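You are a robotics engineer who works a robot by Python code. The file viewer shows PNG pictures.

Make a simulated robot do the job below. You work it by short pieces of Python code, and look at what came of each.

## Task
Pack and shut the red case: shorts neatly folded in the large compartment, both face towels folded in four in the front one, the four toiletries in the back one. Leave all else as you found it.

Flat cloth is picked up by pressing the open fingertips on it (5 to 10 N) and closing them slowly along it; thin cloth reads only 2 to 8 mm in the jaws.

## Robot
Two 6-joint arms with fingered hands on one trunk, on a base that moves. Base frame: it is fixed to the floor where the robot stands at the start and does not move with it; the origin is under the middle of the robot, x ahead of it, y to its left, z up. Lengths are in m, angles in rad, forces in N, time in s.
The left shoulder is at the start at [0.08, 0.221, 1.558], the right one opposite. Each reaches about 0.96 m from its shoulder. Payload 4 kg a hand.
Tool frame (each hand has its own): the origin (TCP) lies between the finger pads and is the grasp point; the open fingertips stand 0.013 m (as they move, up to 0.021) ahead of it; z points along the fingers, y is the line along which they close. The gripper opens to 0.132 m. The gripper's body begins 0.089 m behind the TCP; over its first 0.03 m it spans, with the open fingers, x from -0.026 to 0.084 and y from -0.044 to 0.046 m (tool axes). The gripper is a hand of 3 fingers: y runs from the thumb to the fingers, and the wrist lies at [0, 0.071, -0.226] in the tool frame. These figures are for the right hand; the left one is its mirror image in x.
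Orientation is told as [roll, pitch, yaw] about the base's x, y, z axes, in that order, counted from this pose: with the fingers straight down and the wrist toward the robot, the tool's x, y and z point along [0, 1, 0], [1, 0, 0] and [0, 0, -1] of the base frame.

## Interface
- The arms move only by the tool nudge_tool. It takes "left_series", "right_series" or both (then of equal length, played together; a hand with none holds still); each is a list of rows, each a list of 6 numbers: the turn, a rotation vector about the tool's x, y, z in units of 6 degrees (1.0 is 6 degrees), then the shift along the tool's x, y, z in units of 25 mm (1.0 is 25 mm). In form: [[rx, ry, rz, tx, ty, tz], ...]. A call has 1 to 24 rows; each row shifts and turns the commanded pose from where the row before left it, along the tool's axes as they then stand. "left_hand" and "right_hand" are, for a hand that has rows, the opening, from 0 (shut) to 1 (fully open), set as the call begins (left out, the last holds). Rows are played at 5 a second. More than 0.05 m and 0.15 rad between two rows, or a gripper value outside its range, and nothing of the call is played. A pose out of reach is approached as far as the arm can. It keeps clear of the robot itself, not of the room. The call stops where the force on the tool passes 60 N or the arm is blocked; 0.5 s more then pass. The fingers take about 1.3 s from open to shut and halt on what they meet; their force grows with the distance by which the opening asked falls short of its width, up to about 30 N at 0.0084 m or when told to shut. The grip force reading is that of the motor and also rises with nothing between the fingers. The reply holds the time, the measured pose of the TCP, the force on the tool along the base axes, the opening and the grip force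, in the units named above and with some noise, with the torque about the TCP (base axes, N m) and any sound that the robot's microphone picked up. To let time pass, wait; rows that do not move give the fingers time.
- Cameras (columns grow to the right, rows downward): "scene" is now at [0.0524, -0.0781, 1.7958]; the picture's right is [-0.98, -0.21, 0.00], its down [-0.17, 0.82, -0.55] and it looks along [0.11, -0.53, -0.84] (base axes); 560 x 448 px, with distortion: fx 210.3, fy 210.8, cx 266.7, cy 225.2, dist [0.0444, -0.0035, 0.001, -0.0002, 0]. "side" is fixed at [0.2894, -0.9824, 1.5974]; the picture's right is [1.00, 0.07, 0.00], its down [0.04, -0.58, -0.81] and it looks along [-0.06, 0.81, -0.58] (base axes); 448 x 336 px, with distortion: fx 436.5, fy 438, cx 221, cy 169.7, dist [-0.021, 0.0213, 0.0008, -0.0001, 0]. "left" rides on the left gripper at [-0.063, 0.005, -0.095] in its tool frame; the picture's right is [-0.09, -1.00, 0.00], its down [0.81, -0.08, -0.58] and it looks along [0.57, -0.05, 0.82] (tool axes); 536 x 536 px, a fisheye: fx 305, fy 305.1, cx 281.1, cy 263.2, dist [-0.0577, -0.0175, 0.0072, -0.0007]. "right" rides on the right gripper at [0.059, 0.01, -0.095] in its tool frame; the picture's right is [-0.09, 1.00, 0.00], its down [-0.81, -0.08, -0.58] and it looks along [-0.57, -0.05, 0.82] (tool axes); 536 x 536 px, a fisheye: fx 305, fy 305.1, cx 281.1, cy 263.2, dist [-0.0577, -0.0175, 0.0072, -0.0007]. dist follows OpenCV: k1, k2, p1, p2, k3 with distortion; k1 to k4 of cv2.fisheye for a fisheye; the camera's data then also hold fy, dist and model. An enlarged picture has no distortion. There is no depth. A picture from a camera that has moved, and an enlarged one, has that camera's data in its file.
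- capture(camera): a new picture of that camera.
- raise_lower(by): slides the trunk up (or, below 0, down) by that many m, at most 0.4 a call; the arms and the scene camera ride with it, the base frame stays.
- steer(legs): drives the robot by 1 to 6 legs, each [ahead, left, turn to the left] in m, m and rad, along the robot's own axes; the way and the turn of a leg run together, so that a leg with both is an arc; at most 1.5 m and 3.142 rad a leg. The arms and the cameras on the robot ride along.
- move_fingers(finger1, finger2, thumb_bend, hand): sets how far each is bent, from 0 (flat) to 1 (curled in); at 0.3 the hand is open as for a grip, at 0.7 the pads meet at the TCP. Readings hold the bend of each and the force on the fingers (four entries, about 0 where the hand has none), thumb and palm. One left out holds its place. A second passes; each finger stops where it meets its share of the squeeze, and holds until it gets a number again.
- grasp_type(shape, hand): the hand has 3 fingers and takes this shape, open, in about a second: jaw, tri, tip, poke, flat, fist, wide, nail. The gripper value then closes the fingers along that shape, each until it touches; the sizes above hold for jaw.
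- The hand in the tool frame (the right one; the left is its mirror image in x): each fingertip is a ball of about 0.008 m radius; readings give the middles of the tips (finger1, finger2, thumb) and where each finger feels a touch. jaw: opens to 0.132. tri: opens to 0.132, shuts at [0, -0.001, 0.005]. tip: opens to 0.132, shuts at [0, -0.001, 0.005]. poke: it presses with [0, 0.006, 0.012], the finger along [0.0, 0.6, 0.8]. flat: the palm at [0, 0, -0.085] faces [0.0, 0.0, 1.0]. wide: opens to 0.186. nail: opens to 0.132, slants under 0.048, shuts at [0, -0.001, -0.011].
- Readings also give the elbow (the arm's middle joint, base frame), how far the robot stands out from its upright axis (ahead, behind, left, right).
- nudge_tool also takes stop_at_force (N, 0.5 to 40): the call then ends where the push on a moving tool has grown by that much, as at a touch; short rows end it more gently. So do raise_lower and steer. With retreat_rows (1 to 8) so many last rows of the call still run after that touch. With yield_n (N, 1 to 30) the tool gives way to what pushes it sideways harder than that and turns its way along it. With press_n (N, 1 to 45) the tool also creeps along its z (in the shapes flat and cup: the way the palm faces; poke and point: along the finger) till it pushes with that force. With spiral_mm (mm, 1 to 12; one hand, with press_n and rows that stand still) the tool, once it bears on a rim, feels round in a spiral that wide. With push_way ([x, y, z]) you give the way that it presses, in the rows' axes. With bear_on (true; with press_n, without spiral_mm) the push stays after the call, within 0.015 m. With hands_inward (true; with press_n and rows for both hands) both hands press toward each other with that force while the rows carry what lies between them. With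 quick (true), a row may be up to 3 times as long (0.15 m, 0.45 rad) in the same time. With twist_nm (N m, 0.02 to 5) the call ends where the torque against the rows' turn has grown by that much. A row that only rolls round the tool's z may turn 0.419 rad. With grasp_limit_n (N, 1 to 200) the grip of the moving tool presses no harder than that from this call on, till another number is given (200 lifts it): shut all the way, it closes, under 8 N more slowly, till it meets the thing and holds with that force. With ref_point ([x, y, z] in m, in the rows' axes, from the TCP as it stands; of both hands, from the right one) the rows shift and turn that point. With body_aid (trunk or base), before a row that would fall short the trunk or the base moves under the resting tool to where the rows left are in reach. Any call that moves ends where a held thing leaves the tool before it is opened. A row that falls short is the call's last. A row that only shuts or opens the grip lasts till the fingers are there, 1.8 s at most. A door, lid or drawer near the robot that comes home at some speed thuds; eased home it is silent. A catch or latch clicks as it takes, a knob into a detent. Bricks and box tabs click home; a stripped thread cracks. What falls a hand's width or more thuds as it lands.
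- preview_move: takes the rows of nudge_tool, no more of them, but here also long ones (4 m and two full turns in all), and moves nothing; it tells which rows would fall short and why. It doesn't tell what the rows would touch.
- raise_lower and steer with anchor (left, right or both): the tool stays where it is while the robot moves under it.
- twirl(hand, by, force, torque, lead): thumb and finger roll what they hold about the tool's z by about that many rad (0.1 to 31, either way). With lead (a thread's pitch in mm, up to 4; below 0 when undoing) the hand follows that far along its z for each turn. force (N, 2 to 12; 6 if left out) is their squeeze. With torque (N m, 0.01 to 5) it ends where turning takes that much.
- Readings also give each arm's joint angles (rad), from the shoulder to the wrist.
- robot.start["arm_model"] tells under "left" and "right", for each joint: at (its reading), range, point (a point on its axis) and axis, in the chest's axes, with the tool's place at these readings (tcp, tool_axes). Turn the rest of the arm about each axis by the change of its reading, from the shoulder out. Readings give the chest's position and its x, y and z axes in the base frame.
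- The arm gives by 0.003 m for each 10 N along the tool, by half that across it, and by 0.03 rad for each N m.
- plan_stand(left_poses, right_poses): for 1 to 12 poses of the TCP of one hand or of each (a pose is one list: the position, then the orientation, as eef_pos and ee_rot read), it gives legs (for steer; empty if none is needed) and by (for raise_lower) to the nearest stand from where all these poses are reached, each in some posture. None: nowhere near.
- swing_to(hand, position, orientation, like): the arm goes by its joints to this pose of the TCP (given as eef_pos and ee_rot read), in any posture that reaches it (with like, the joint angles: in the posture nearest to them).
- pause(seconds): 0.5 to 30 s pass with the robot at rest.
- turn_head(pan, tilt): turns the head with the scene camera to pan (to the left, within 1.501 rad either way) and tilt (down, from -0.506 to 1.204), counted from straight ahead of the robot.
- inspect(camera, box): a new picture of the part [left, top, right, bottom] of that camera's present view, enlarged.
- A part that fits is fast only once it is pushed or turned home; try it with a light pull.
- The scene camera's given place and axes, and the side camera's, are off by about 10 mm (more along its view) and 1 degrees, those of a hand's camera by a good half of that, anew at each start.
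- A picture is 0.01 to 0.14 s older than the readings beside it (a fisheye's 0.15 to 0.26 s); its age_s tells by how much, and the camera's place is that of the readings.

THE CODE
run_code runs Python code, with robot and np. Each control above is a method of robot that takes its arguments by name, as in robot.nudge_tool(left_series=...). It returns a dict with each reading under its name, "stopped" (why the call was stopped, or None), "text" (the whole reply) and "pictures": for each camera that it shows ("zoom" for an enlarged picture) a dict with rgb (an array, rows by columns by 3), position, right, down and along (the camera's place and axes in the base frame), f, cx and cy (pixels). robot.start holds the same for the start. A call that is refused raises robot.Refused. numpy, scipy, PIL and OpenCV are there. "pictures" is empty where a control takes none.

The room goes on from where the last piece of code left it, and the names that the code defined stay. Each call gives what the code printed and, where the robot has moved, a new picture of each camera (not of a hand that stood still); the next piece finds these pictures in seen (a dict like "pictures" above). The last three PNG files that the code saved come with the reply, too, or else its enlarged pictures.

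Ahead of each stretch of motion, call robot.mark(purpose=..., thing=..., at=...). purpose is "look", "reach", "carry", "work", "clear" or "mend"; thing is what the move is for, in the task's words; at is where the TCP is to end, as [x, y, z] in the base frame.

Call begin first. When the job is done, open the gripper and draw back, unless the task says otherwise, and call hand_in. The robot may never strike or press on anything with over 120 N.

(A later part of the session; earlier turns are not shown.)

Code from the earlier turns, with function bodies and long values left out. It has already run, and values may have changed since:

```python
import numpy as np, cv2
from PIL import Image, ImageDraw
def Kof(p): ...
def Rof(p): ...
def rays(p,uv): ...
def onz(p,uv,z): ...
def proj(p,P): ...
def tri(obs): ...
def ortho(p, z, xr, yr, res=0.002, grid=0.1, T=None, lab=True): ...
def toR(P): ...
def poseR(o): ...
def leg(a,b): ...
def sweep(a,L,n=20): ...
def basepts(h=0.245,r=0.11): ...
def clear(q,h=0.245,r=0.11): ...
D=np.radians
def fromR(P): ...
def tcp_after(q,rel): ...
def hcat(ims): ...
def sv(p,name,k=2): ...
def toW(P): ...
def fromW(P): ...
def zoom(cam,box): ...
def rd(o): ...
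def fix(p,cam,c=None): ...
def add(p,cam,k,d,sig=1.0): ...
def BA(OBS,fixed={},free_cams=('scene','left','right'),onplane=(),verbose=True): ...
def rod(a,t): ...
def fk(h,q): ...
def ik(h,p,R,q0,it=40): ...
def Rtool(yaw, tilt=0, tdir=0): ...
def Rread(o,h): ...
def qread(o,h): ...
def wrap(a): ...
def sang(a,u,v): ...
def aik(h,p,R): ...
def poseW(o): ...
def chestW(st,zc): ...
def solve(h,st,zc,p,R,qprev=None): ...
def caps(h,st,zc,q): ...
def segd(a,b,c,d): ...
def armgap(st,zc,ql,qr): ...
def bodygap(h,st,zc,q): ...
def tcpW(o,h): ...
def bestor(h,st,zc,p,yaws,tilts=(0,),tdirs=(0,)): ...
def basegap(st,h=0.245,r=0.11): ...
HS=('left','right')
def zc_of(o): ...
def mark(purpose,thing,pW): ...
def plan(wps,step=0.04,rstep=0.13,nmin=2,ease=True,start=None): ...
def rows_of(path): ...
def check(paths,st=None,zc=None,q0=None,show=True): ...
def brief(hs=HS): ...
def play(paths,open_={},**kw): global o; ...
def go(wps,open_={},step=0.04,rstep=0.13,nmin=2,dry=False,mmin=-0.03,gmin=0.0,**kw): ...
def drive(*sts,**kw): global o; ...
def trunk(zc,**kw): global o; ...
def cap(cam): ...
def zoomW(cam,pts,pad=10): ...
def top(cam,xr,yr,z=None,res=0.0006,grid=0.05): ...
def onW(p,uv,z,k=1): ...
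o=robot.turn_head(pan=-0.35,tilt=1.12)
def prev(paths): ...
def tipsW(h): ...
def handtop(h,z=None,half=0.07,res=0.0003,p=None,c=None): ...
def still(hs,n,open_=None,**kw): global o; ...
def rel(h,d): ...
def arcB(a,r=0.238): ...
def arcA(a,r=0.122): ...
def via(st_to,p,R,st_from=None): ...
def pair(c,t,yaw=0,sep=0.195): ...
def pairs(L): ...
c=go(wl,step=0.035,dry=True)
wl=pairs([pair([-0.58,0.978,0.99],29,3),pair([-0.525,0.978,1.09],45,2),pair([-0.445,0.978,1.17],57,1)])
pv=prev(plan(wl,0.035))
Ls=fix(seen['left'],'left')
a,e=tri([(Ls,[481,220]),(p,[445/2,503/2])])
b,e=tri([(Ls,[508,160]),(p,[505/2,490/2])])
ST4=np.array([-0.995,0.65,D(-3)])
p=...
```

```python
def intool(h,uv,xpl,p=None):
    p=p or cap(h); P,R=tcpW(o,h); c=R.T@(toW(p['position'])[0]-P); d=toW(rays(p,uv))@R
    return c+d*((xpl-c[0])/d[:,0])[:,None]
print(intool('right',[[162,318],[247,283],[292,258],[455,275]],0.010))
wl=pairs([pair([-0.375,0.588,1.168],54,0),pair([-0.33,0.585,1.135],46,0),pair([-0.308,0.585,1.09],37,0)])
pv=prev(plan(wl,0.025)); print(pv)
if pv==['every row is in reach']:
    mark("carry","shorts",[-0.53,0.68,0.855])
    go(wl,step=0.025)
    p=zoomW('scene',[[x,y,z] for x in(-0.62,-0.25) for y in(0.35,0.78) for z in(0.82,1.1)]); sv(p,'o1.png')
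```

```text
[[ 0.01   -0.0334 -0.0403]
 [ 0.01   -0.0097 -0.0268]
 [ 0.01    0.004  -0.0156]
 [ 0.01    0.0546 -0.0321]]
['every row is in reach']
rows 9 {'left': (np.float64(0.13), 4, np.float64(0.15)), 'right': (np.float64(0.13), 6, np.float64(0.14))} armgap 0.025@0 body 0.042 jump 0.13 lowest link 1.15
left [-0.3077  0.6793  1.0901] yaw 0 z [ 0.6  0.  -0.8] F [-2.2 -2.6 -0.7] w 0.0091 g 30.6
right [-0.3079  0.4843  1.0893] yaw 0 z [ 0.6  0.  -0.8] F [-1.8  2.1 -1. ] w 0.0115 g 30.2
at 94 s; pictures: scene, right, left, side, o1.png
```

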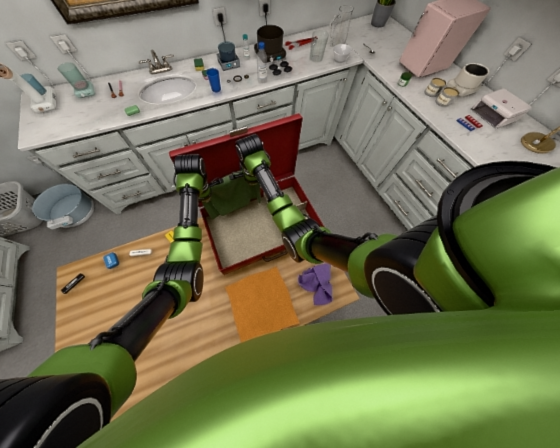

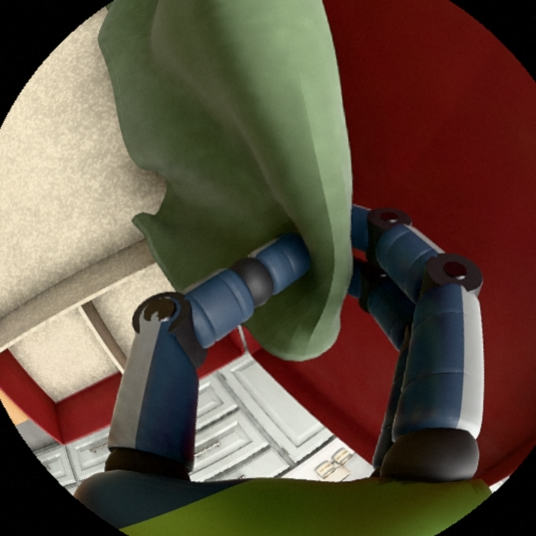

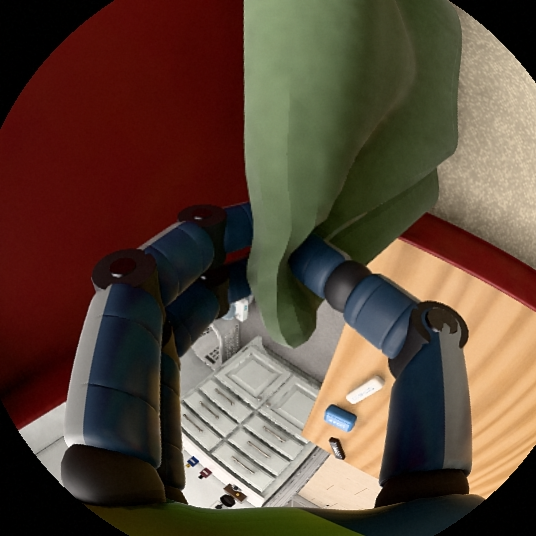

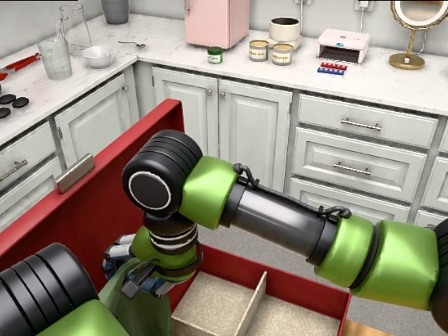

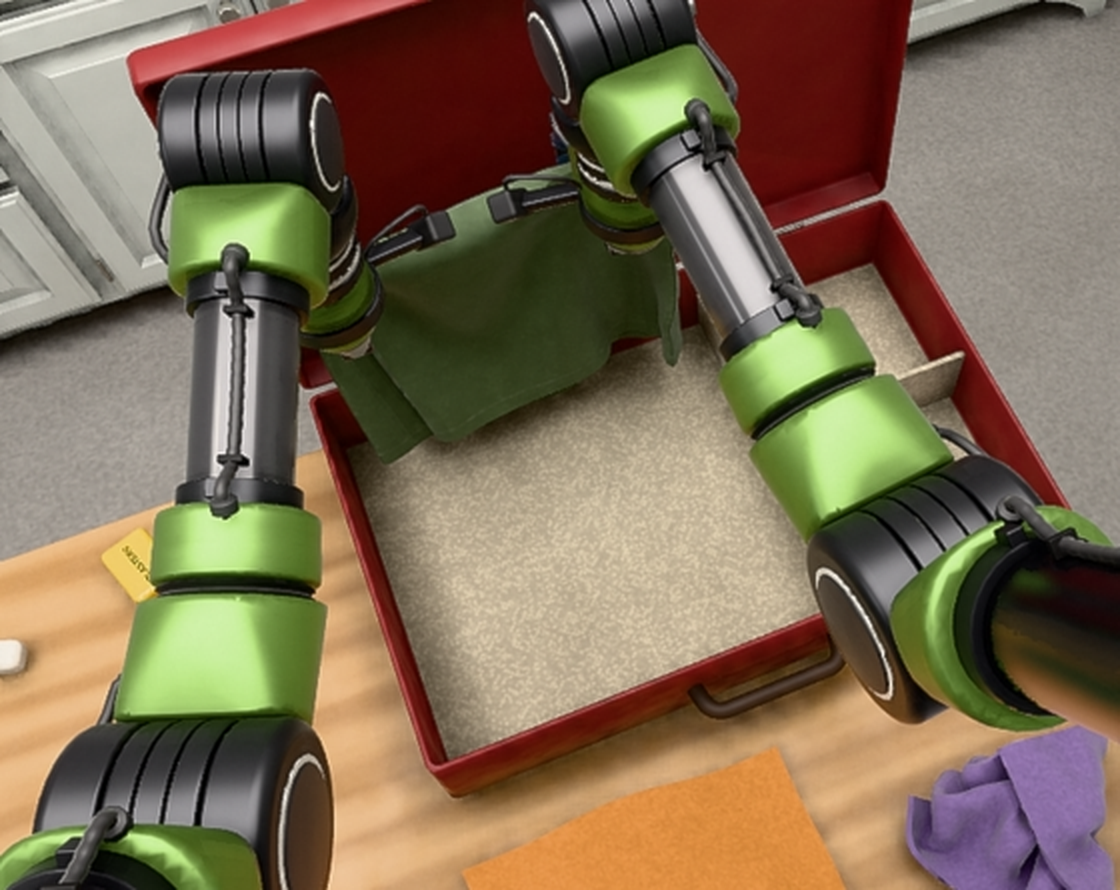

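```python
wl=pairs([pair([-0.322,0.586,1.064],34,0),pair([-0.37,0.586,1.025],29,0),pair([-0.43,0.586,0.97],23,0)])
go(wl,step=0.022)
p=zoomW('scene',[[x,y,z] for x in(-0.62,-0.25) for y in(0.35,0.78) for z in(0.82,1.0)]); sv(p,'o1.png')
```

```text
rows 10 {'left': (np.float64(0.13), 5, np.float64(0.14)), 'right': (np.float64(0.11), 6, np.float64(0.11))} armgap 0.025@0 body 0.044 jump 0.05 lowest link 1.14
left [-0.4306  0.6846  0.9701] yaw -1 z [ 0.39  0.   -0.92] F [-1.2 -2.5 -1. ] w 0.0091 g 30.5
right [-0.4302  0.489   0.97  ] yaw 0 z [ 0.39  0.   -0.92] F [-1.1  2.3 -0.3] w 0.0115 g 29.9
at 98 s; pictures: scene, right, left, side, o1.png
```

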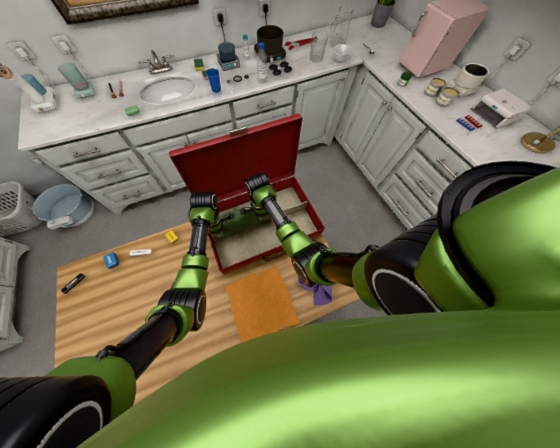

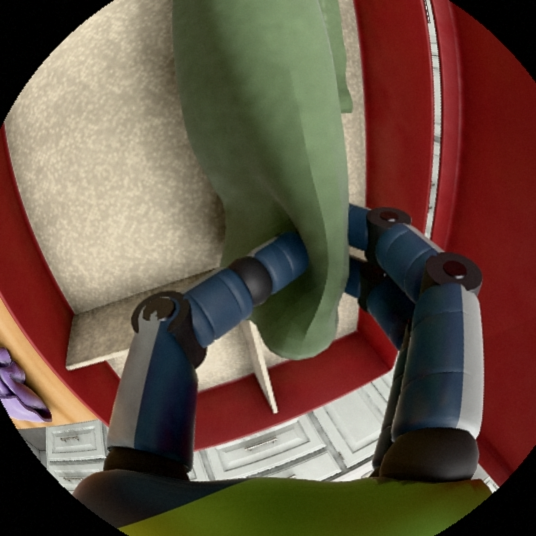

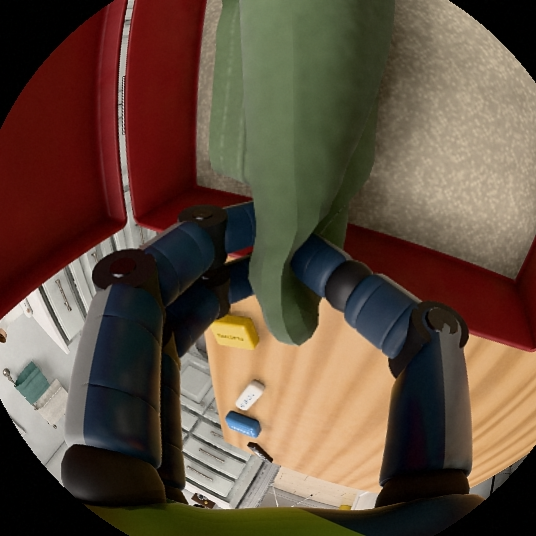

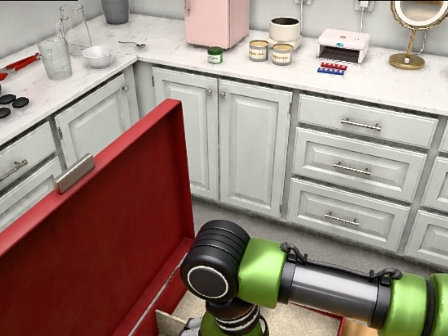

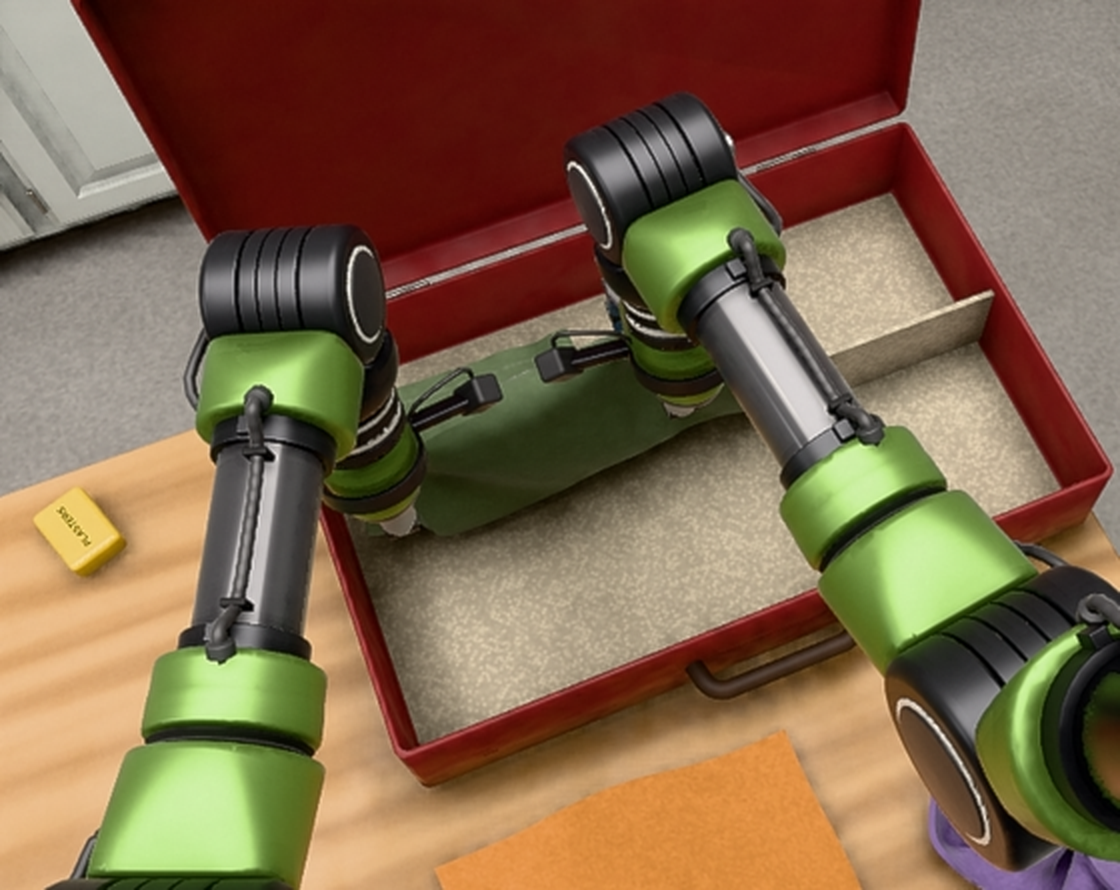

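```python
wl=pairs([pair([-0.49,0.586,0.908],14,0),pair([-0.533,0.586,0.856],6,0)])
print(prev(plan(wl,0.022)))
go(wl,step=0.022)
p=zoomW('scene',[[x,y,z] for x in(-0.62,-0.25) for y in(0.35,0.78) for z in(0.82,1.0)]); sv(p,'o1.png')
```

```text
['every row is in reach']
rows 9 {'left': (np.float64(0.14), 0, np.float64(0.19)), 'right': (np.float64(0.11), 1, np.float64(0.17))} armgap 0.025@3 body 0.043 jump 0.07 lowest link 1.04
left [-0.5329  0.6829  0.8566] yaw 0 z [ 0.11  0.   -0.99] F [ 1.1 -2.   0.5] w 0.0091 g 30.3
right [-0.5321  0.4892  0.8567] yaw -0 z [ 0.11 -0.   -0.99] F [-0.3  1.1  0.5] w 0.0112 g 30.4
at 101 s; pictures: scene, right, left, side, o1.png
```

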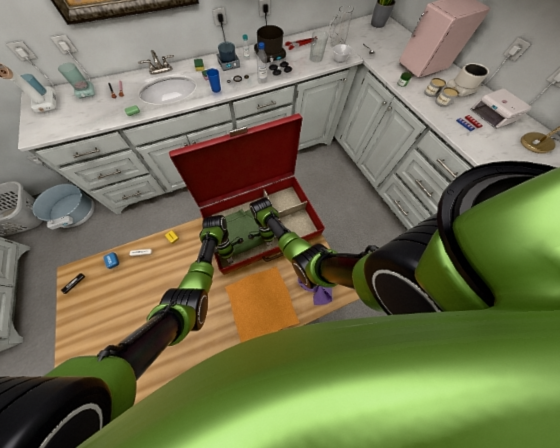

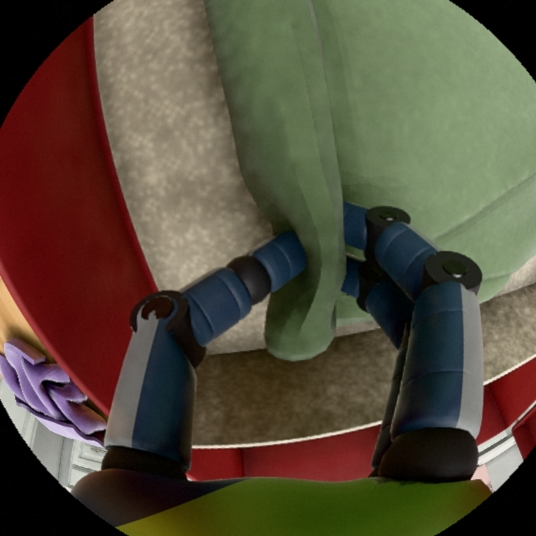

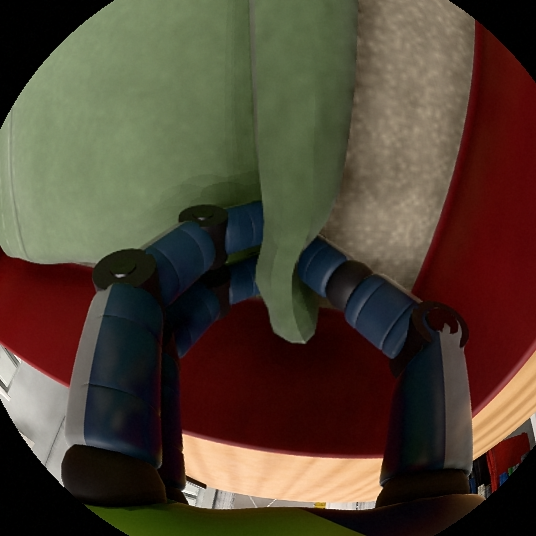

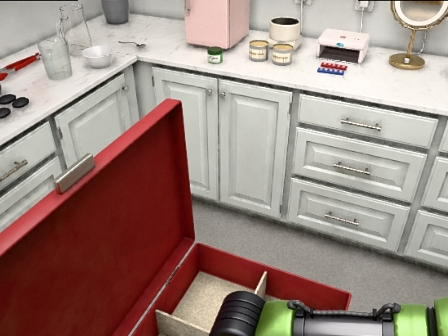

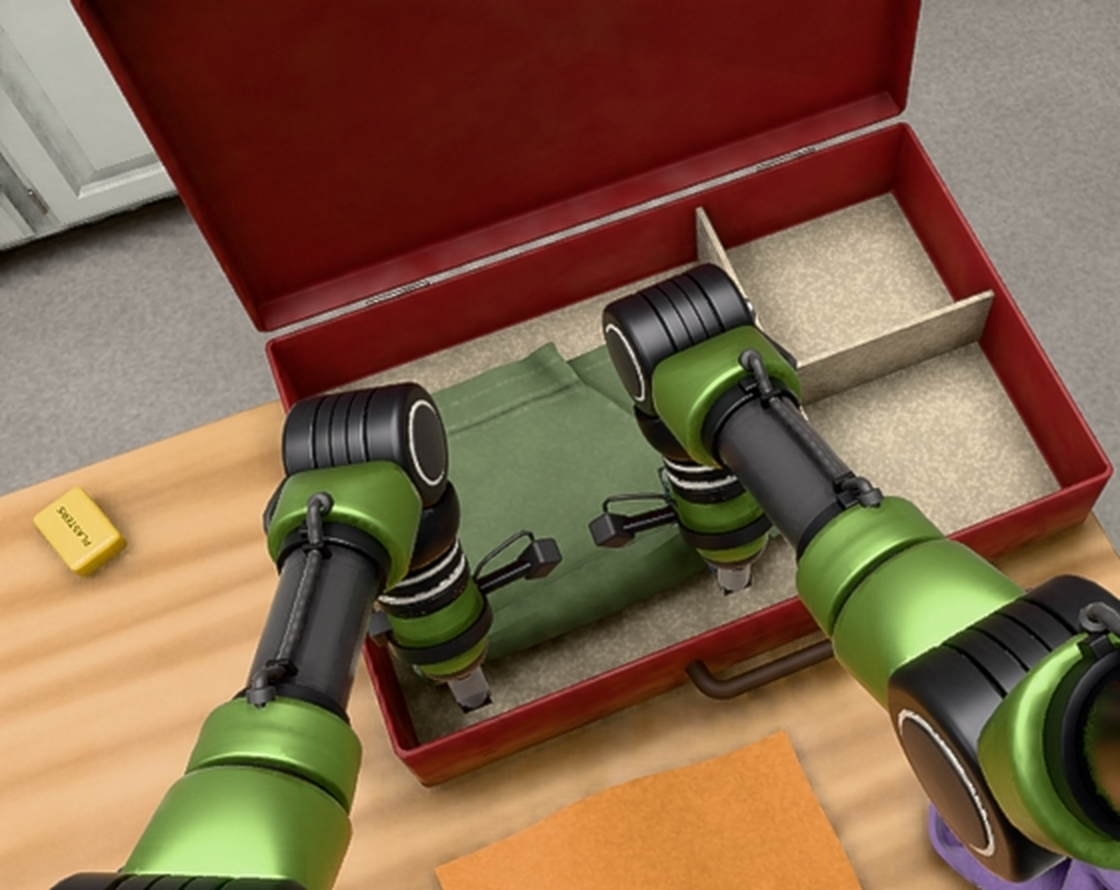

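```python
mark("clear","shorts",[-0.53,0.683,0.95])
wl=pairs([pair([-0.531,0.586,0.858],6,0),pair([-0.531,0.586,0.885],10,0)])
go(wl,{'left':0.042,'right':0.042},step=0.008)
p=zoomW('scene',[[x,y,z] for x in(-0.62,-0.25) for y in(0.35,0.78) for z in(0.82,1.0)]); sv(p,'o1.png')
```

```text
rows 6 {'left': (np.float64(0.17), 5, np.float64(0.17)), 'right': (np.float64(0.11), 5, np.float64(0.11))} armgap 0.025@5 body 0.042 jump 0.05 lowest link 1.04
left [-0.5315  0.6842  0.8846] yaw -0 z [ 0.17 -0.   -0.99] F [-0.6 -0.4 -0.8] w 0.0427 g 0.0
right [-0.5313  0.4887  0.8843] yaw -0 z [ 0.17  0.   -0.98] F [-0.6  0.7  0.2] w 0.0434 g 0.0
at 102 s; pictures: scene, right, left, side, o1.png
```

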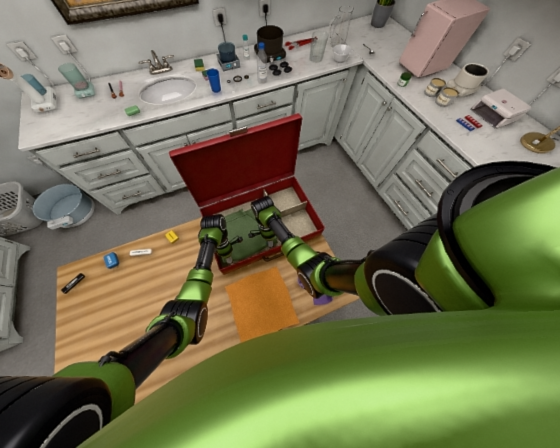

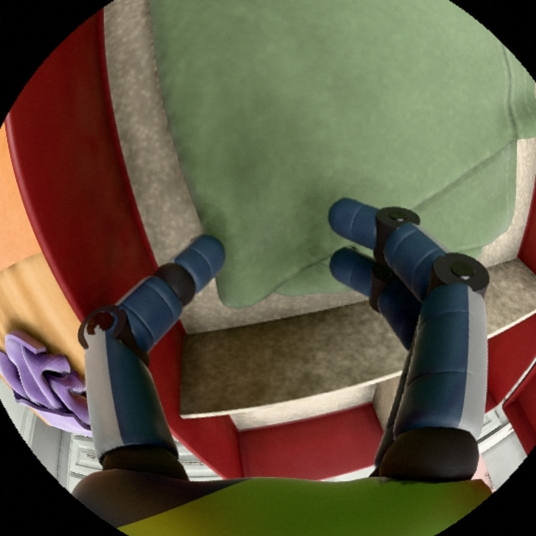

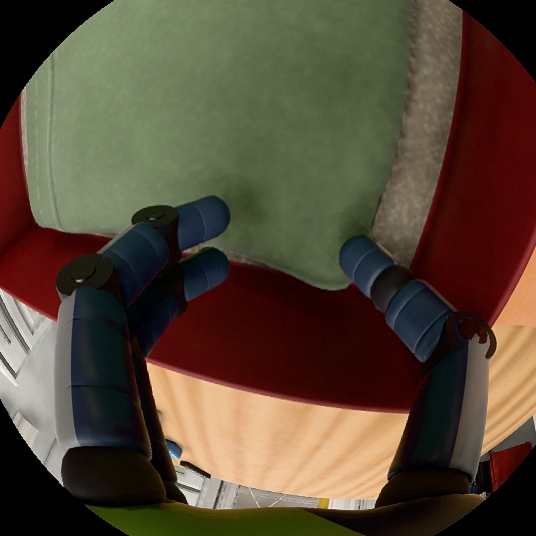

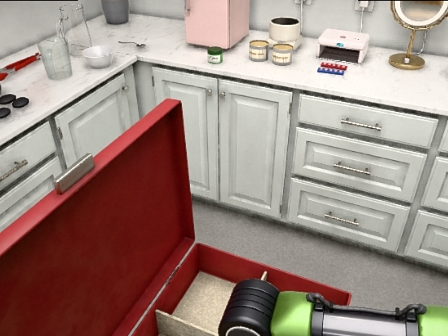

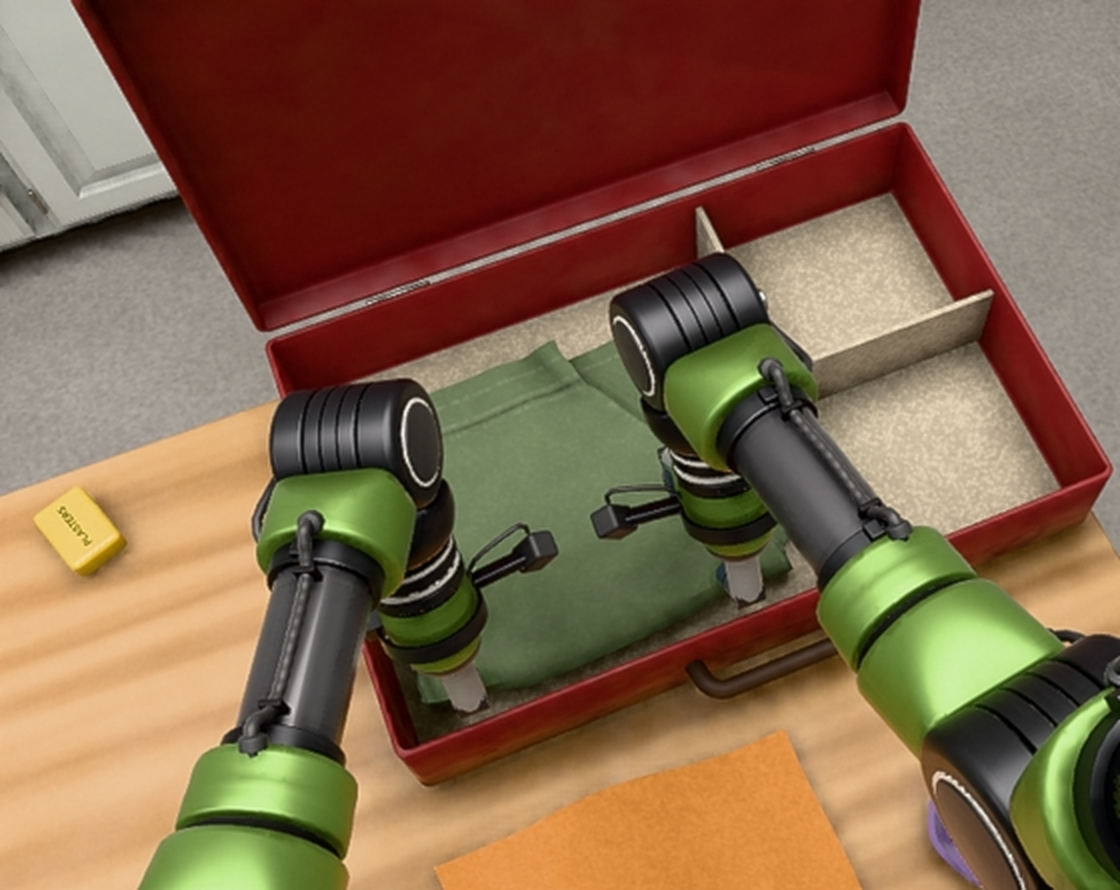

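```python
ST5=np.array([-1.10,0.665,0.])
tg=pair([-0.797,0.623,0.875],7,-1.5); tg={h:via(ST5,*tg[h]) for h in HS}
print(tg['left'][0],tg['right'][0])
w=pairs([pair([-0.533,0.586,0.935],18,0),pair([-0.60,0.59,0.945],21,-1),{h:(tg[h][0]+[0.0,0,0.065],Rtool(-4,20,-3)) for h in HS}])
pv=prev(plan(w)); print(pv); go(w,dry=True)
if pv==['every row is in reach']:
    mark("reach","orange face towel",[-0.797,0.72,0.875])
    go(w,{'left':0.045,'right':0.045})
    drive(ST5); brief()
    im,p=top('scene',(-0.96,-0.25),(0.18,0.82),res=0.0007); im.save('o1.png')
    pp=zoomW('scene',[[x,y,0.83] for x in(-0.93,-0.65) for y in(0.2,0.5)]); sv(pp,'o2.png')
```

```text
[-0.6842  0.6938  0.875 ] [-0.6992  0.4994  0.875 ]
['every row is in reach']
rows 7 {'left': (np.float64(0.11), 2, np.float64(0.16)), 'right': (np.float64(0.06), 2, np.float64(0.15))} armgap 0.025@4 body 0.043 jump 0.18 lowest link 1.09
rows 7 {'left': (np.float64(0.11), 2, np.float64(0.16)), 'right': (np.float64(0.06), 2, np.float64(0.15))} armgap 0.025@4 body 0.043 jump 0.18 lowest link 1.09
left [-0.6852  0.6938  0.9398] yaw -4 z [ 0.34 -0.02 -0.94] F [-0.9 -0.7  0. ] w 0.045 g 0.0
right [-0.6999  0.4992  0.9403] yaw -4 z [ 0.34 -0.02 -0.94] F [-1.1  0.6  0.6] w 0.0458 g 0.1
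base clearance 0.030
stand [-1.0985  0.6625] 0.1 None
left [-0.7932  0.7193  0.9394] yaw -1 z [ 0.34 -0.   -0.94] F [-2.1 -0.4  0.3] w 0.0451 g 0.0
right [-0.7985  0.5244  0.9398] yaw -1 z [ 0.34 -0.   -0.94] F [-1.   0.8 -0.1] w 0.0458 g 0.0
at 106 s; pictures: scene, right, left, side, o1.png, o2.png
```

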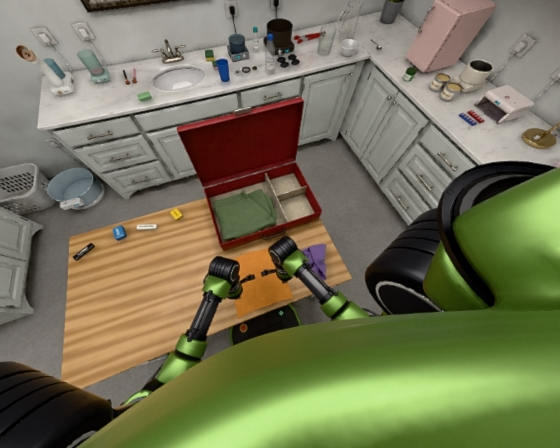

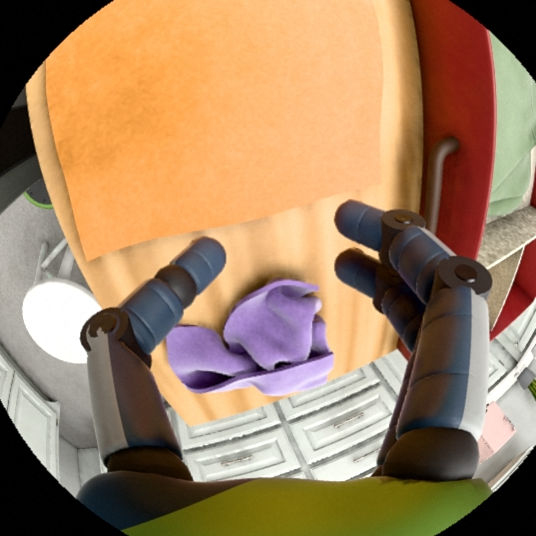

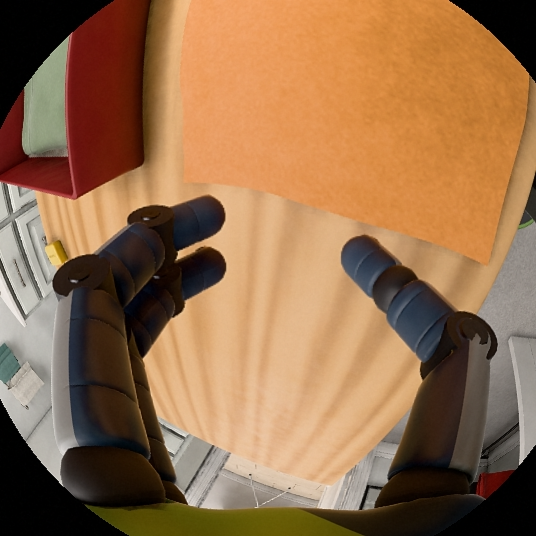

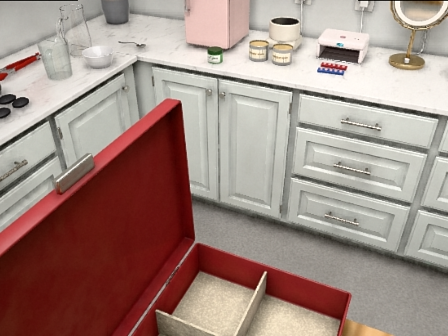

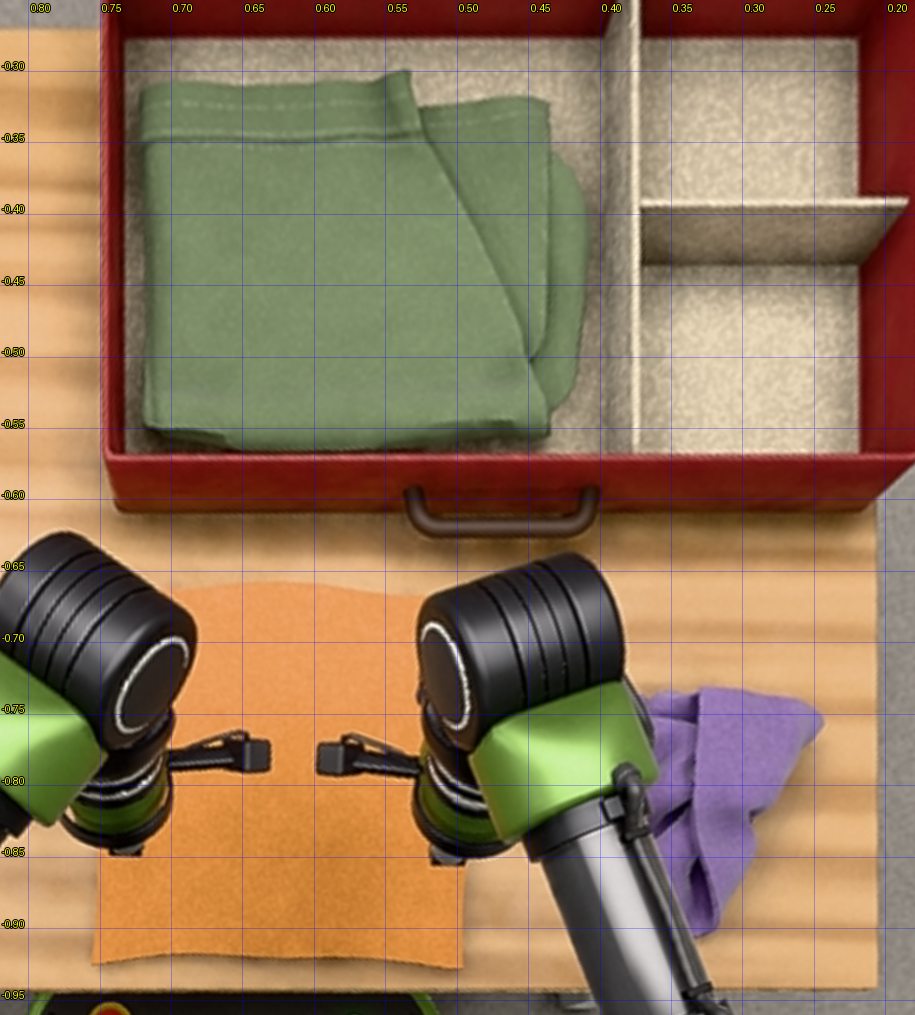

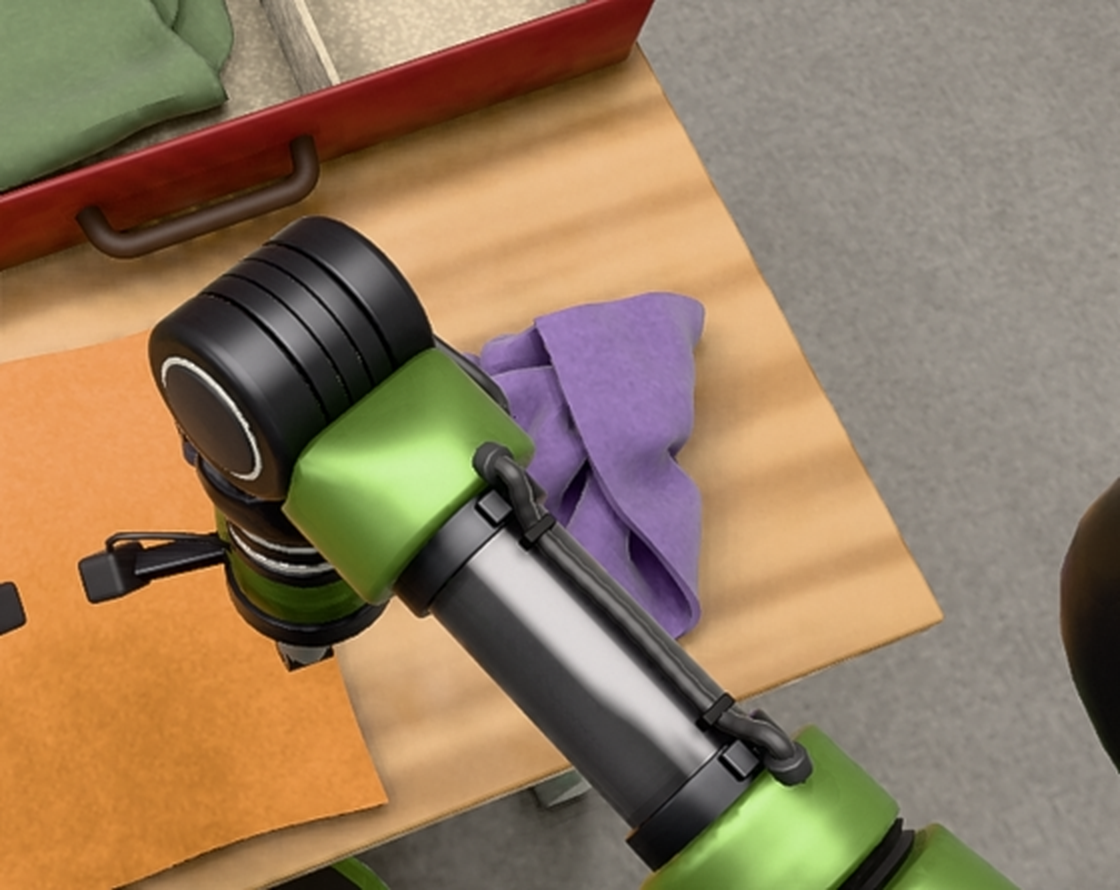

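```python
Ls=fix(seen['left'],'left'); Rs=fix(seen['right'],'right'); PUR=[Rs,pp]
cl=onW(Ls,[[183,182],[489,263]],0.821); cr=onW(Rs,[[381,184],[87,261]],0.821); print(cl,cr)
ml=cl.mean(0); mr=cr.mean(0); print(ml,mr)
PUR.append(zoomW('right',[[x,y,0.83] for x in(-0.92,-0.7) for y in(0.22,0.45)])); sv(PUR[-1],'o2.png')
c=(ml+mr)/2; yaw=np.degrees(np.arctan2(-(ml-mr)[0],(ml-mr)[1])); print(c,yaw)
w=pairs([pair([c[0]+0.001,c[1],0.89],10,yaw,0.2),pair([c[0]+0.001,c[1],0.843],0,yaw,0.2)])
pv=prev(plan(w,0.025)); print(pv)
if pv==['every row is in reach']:
    mark("reach","orange face towel",w['left'][-1][0]-[0,0,0.008])
    go(w,{'left':0.045,'right':0.045},step=0.025)
    still(HS,6,press_n=7); brief()
    mark("work","orange face towel",w['left'][-1][0]-[0,0,0.008])
    still(HS,5,0.0,press_n=7,grasp_limit_n=7.5); brief()
    print(o['left_fingertips'],o['right_fingertips'])
```

```text
[[-0.6557  0.7505  0.821 ]
 [-0.9261  0.7561  0.821 ]] [[-0.6612  0.4913  0.821 ]
 [-0.9246  0.4966  0.821 ]]
[-0.7909  0.7533  0.821 ] [-0.7929  0.4939  0.821 ]
[-0.7919  0.6236  0.821 ] -0.4328737987504
['every row is in reach']
rows 6 {'left': (np.float64(0.12), 4, np.float64(0.12)), 'right': (np.float64(0.07), 4, np.float64(0.07))} armgap 0.026@0 body 0.053 jump 0.13 lowest link 1.02
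left [-0.791   0.724   0.8432] yaw -1 z [ 0.  0. -1.] F [ 0.5 -0.5  0.1] w 0.0451 g 0.0
right [-0.7928  0.5236  0.8438] yaw -1 z [ 0. -0. -1.] F [-0.7  0.7  0.6] w 0.0458 g 0.0
left [-0.7905  0.7236  0.8366] yaw -1 z [ 0.  0. -1.] F [-0.   0.1  6.8] w 0.0454 g 0.1
right [-0.7922  0.5241  0.8364] yaw -1 z [ 0. -0. -1.] F [-0.9 -1.2  7.9] w 0.0438 g 0.1
left [-0.7901  0.7233  0.8368] yaw -1 z [ 0.  0. -1.] F [-0.2 -0.9  7.4] w 0.015 g 0.1
right [-0.7916  0.5241  0.837 ] yaw -1 z [ 0. -0. -1.] F [0.2 0.6 6.5] w 0.0062 g 0.1
[[-0.0121, 0.0137, 0.0047], [0.012, 0.0153, 0.0058], [0.0003, -0.0167, 0.0041]] [[0.0124, 0.0147, 0.0055], [-0.0121, 0.0151, 0.0052], [0.0007, -0.0091, 0.0046]]
at 111 s; pictures: scene, right, left, side, o2.png
```

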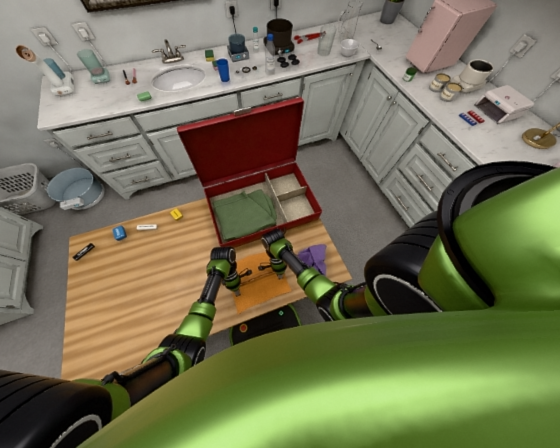

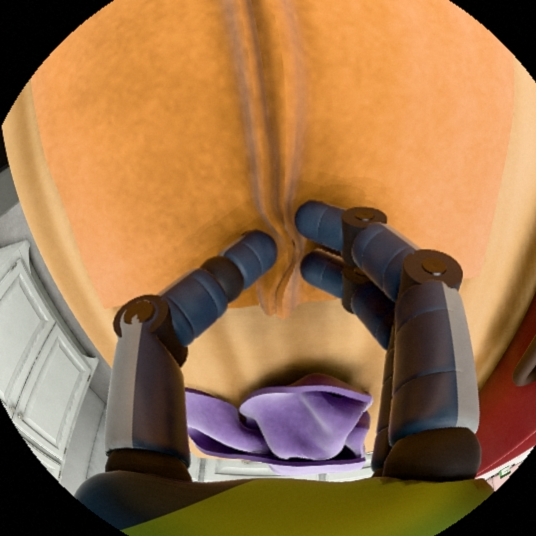

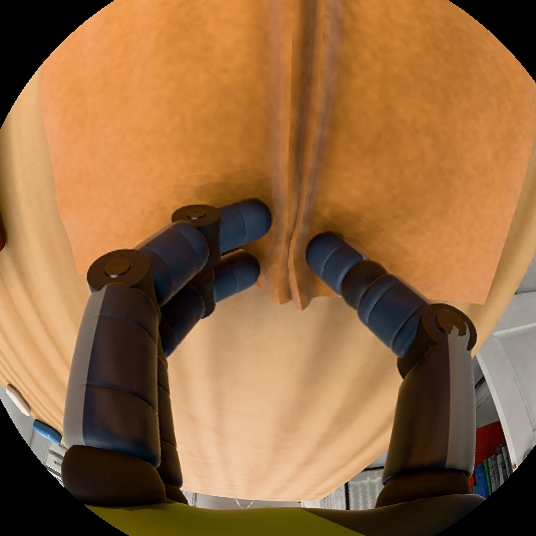

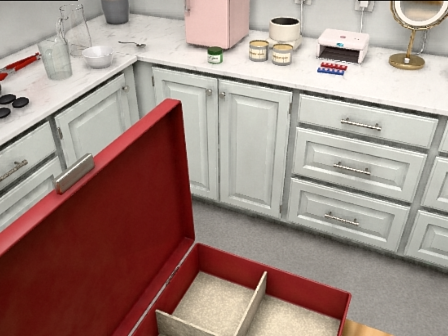

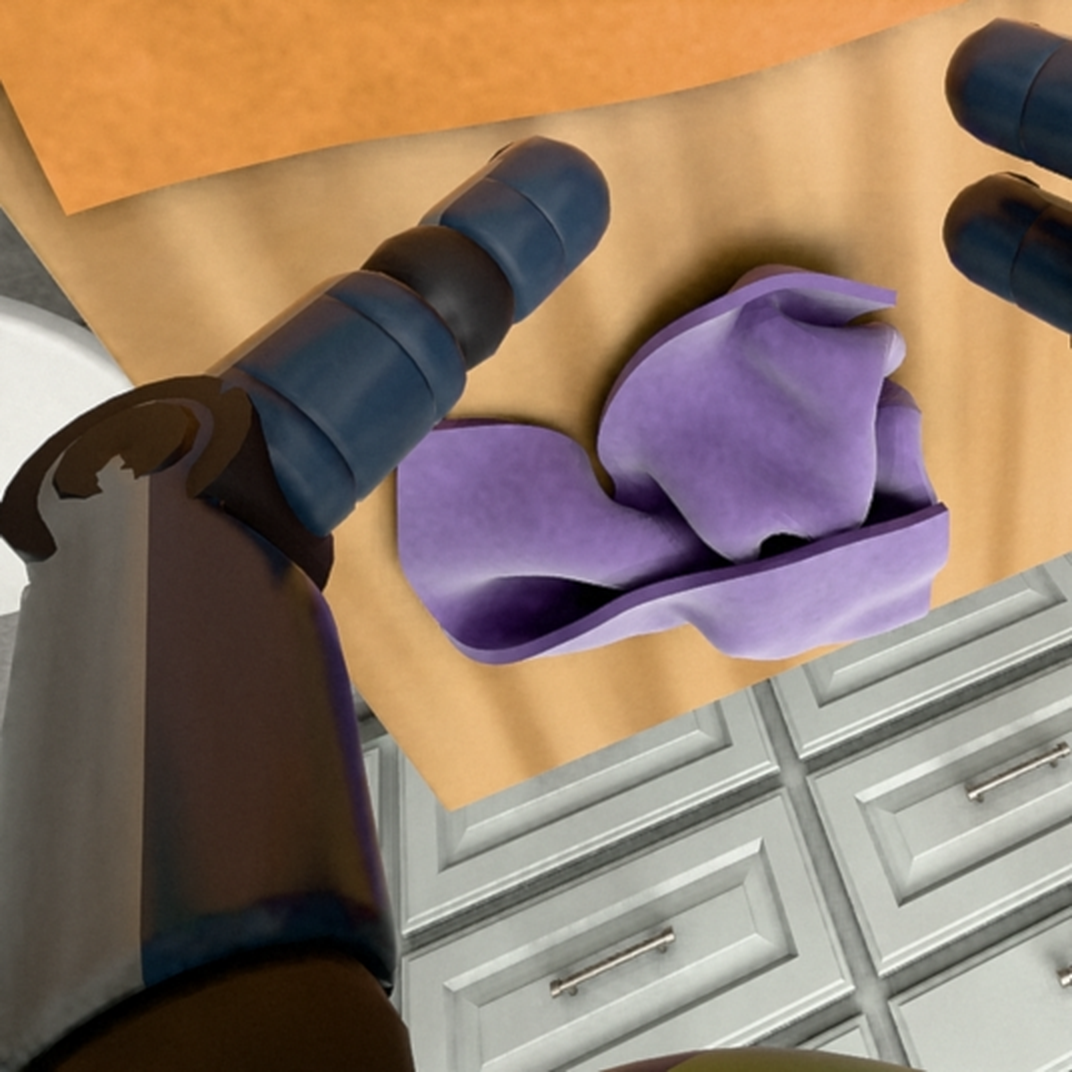

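```python
still(HS,3,0.0,press_n=6,grasp_limit_n=200); brief()
w=pairs([pair([-0.789,0.6237,0.865],4,-0.4,0.1995),pair([-0.765,0.6237,0.915],15,-0.4,0.1995),pair([-0.725,0.6237,0.965],24,-0.4,0.1995)])
pv=prev(plan(w,0.022)); print(pv)
if pv==['every row is in reach']:
    mark("work","orange face towel",[-0.83,0.72,0.845])
    go(w,step=0.022)
    p=zoomW('scene',[[x,y,z] for x in(-0.9,-0.62) for y in(0.45,0.8) for z in(0.82,1.0)]); sv(p,'o1.png')
```

```text
left [-0.7901  0.7229  0.8361] yaw -1 z [ 0.  0. -1.] F [ 0.4 -2.6  2.7] w 0.0045 g 29.7
right [-0.7915  0.5244  0.8368] yaw -1 z [ 0.  0. -1.] F [-0.7  1.8  4.8] w 0.0019 g 30.3
['every row is in reach']
rows 9 {'left': (np.float64(0.11), 2, np.float64(0.12)), 'right': (np.float64(0.07), 1, np.float64(0.1))} armgap 0.029@0 body 0.054 jump 0.11 lowest link 1.02
left [-0.7248  0.724   0.9643] yaw -0 z [ 0.4  -0.01 -0.92] F [-1.7 -4.3 -0.6] w 0.0045 g 30.2
right [-0.7262  0.5247  0.9631] yaw -0 z [ 0.4   0.   -0.92] F [-1.   3.9 -0.1] w 0.0019 g 29.5
at 116 s; pictures: scene, right, left, side, o1.png
```

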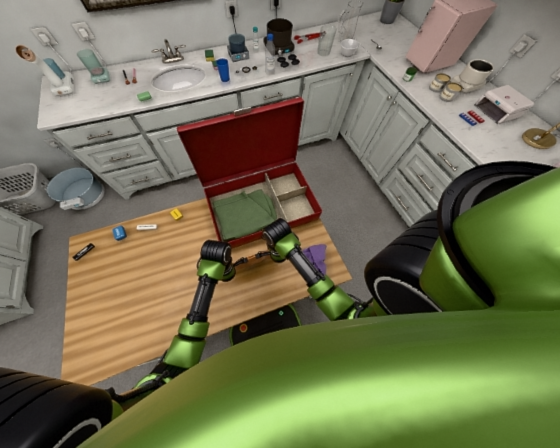

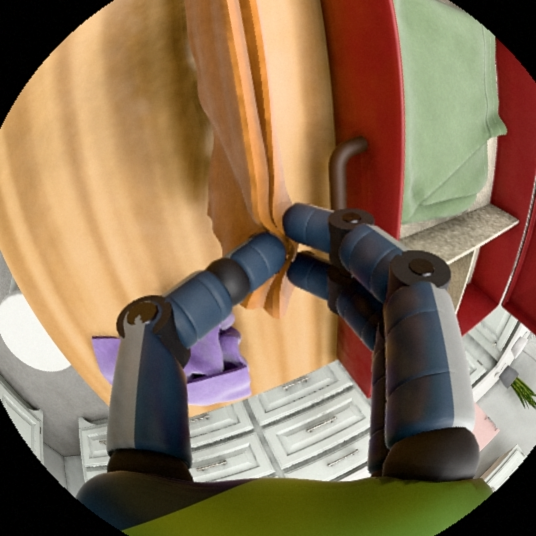

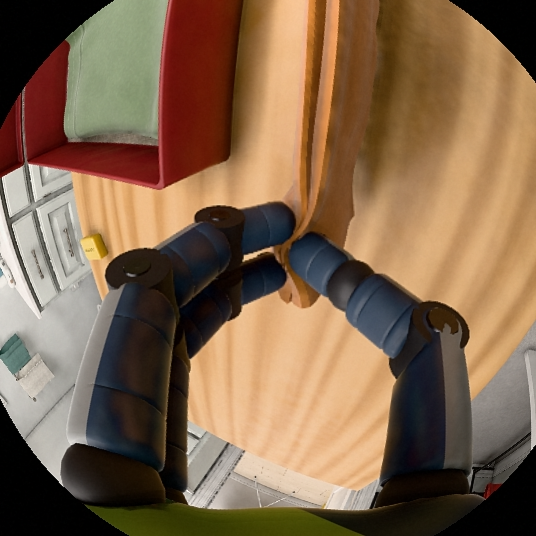

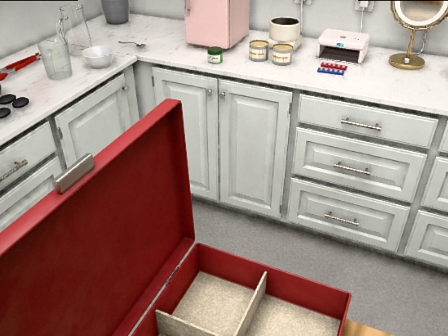

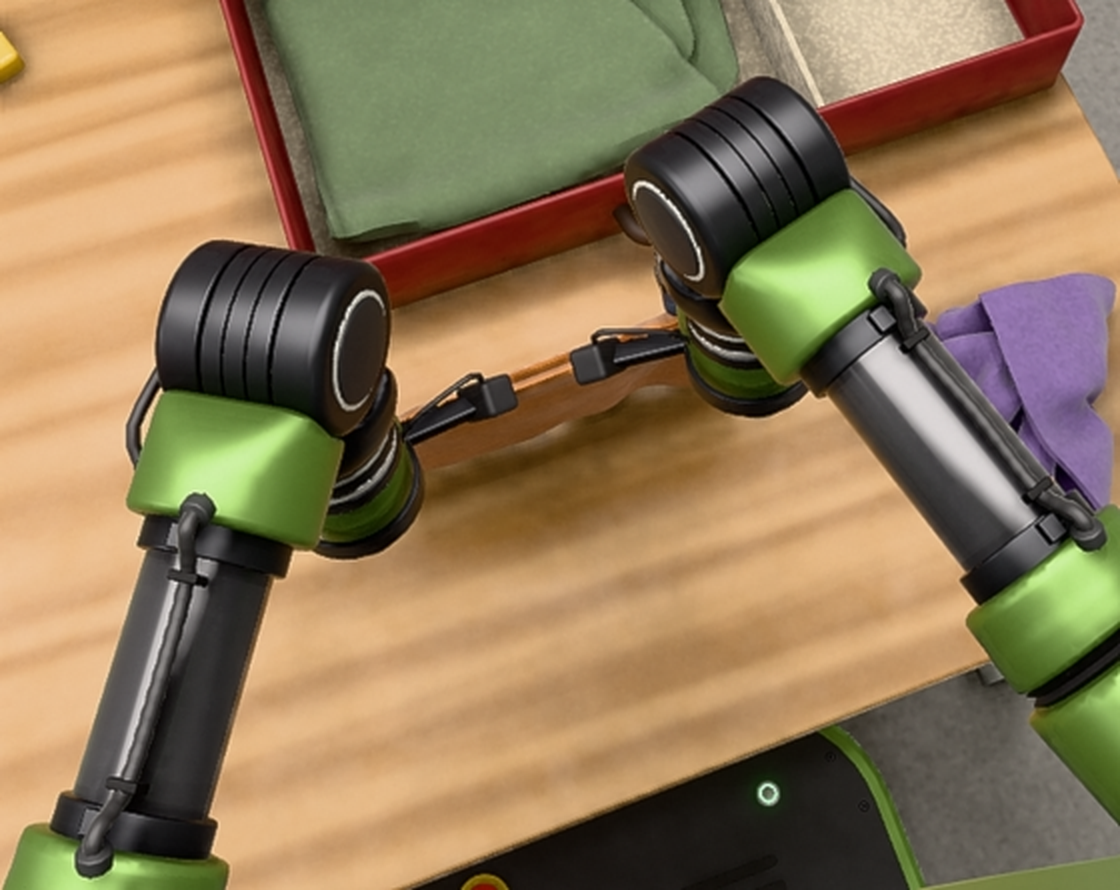

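```python
w=pairs([pair([-0.738,0.624,0.938],21,0,0.198),pair([-0.79,0.624,0.895],12,0,0.198),pair([-0.85,0.624,0.847],4,0,0.198)])
pv=prev(plan(w,0.022)); print(pv)
if pv==['every row is in reach']:
    go(w,step=0.022)
    a=[Image.fromarray(cap(h)['rgb']) for h in HS]; hcat(a).save('o2.png')
    mark("clear","orange face towel",[-0.85,0.723,0.88])
    w=pairs([pair([-0.853,0.624,0.848],4,0,0.198),pair([-0.856,0.624,0.875],8,0,0.198)])
    go(w,{'left':0.05,'right':0.05},step=0.008)
    im,p=top('scene',(-0.95,-0.65),(0.45,0.8),res=0.0004,z=0.825); im.save('o1.png')
```

```text
['every row is in reach']
rows 10 {'left': (np.float64(0.13), 0, np.float64(0.21)), 'right': (np.float64(0.11), 0, np.float64(0.15))} armgap 0.028@9 body 0.061 jump 0.04 lowest link 1.03
left [-0.8501  0.7226  0.8471] yaw 0 z [ 0.07  0.   -1.  ] F [-0.3 -3.3  0.2] w 0.0045 g 30.1
right [-0.85    0.5238  0.8468] yaw -0 z [ 0.07 -0.01 -1.  ] F [-0.9  2.7 -0.2] w 0.0019 g 29.5
rows 6 {'left': (np.float64(0.2), 5, np.float64(0.2)), 'right': (np.float64(0.15), 5, np.float64(0.15))} armgap 0.028@0 body 0.063 jump 0.04 lowest link 1.03
left [-0.8558  0.7243  0.8748] yaw 0 z [ 0.13  0.   -0.99] F [-0.5 -0.7 -1. ] w 0.051 g 0.0
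right [-0.8561  0.525   0.8748] yaw 0 z [ 0.14  0.   -0.99] F [-0.3  0.8 -0.6] w 0.051 g 0.1
at 121 s; pictures: scene, right, left, side, o2.png, o1.png
```

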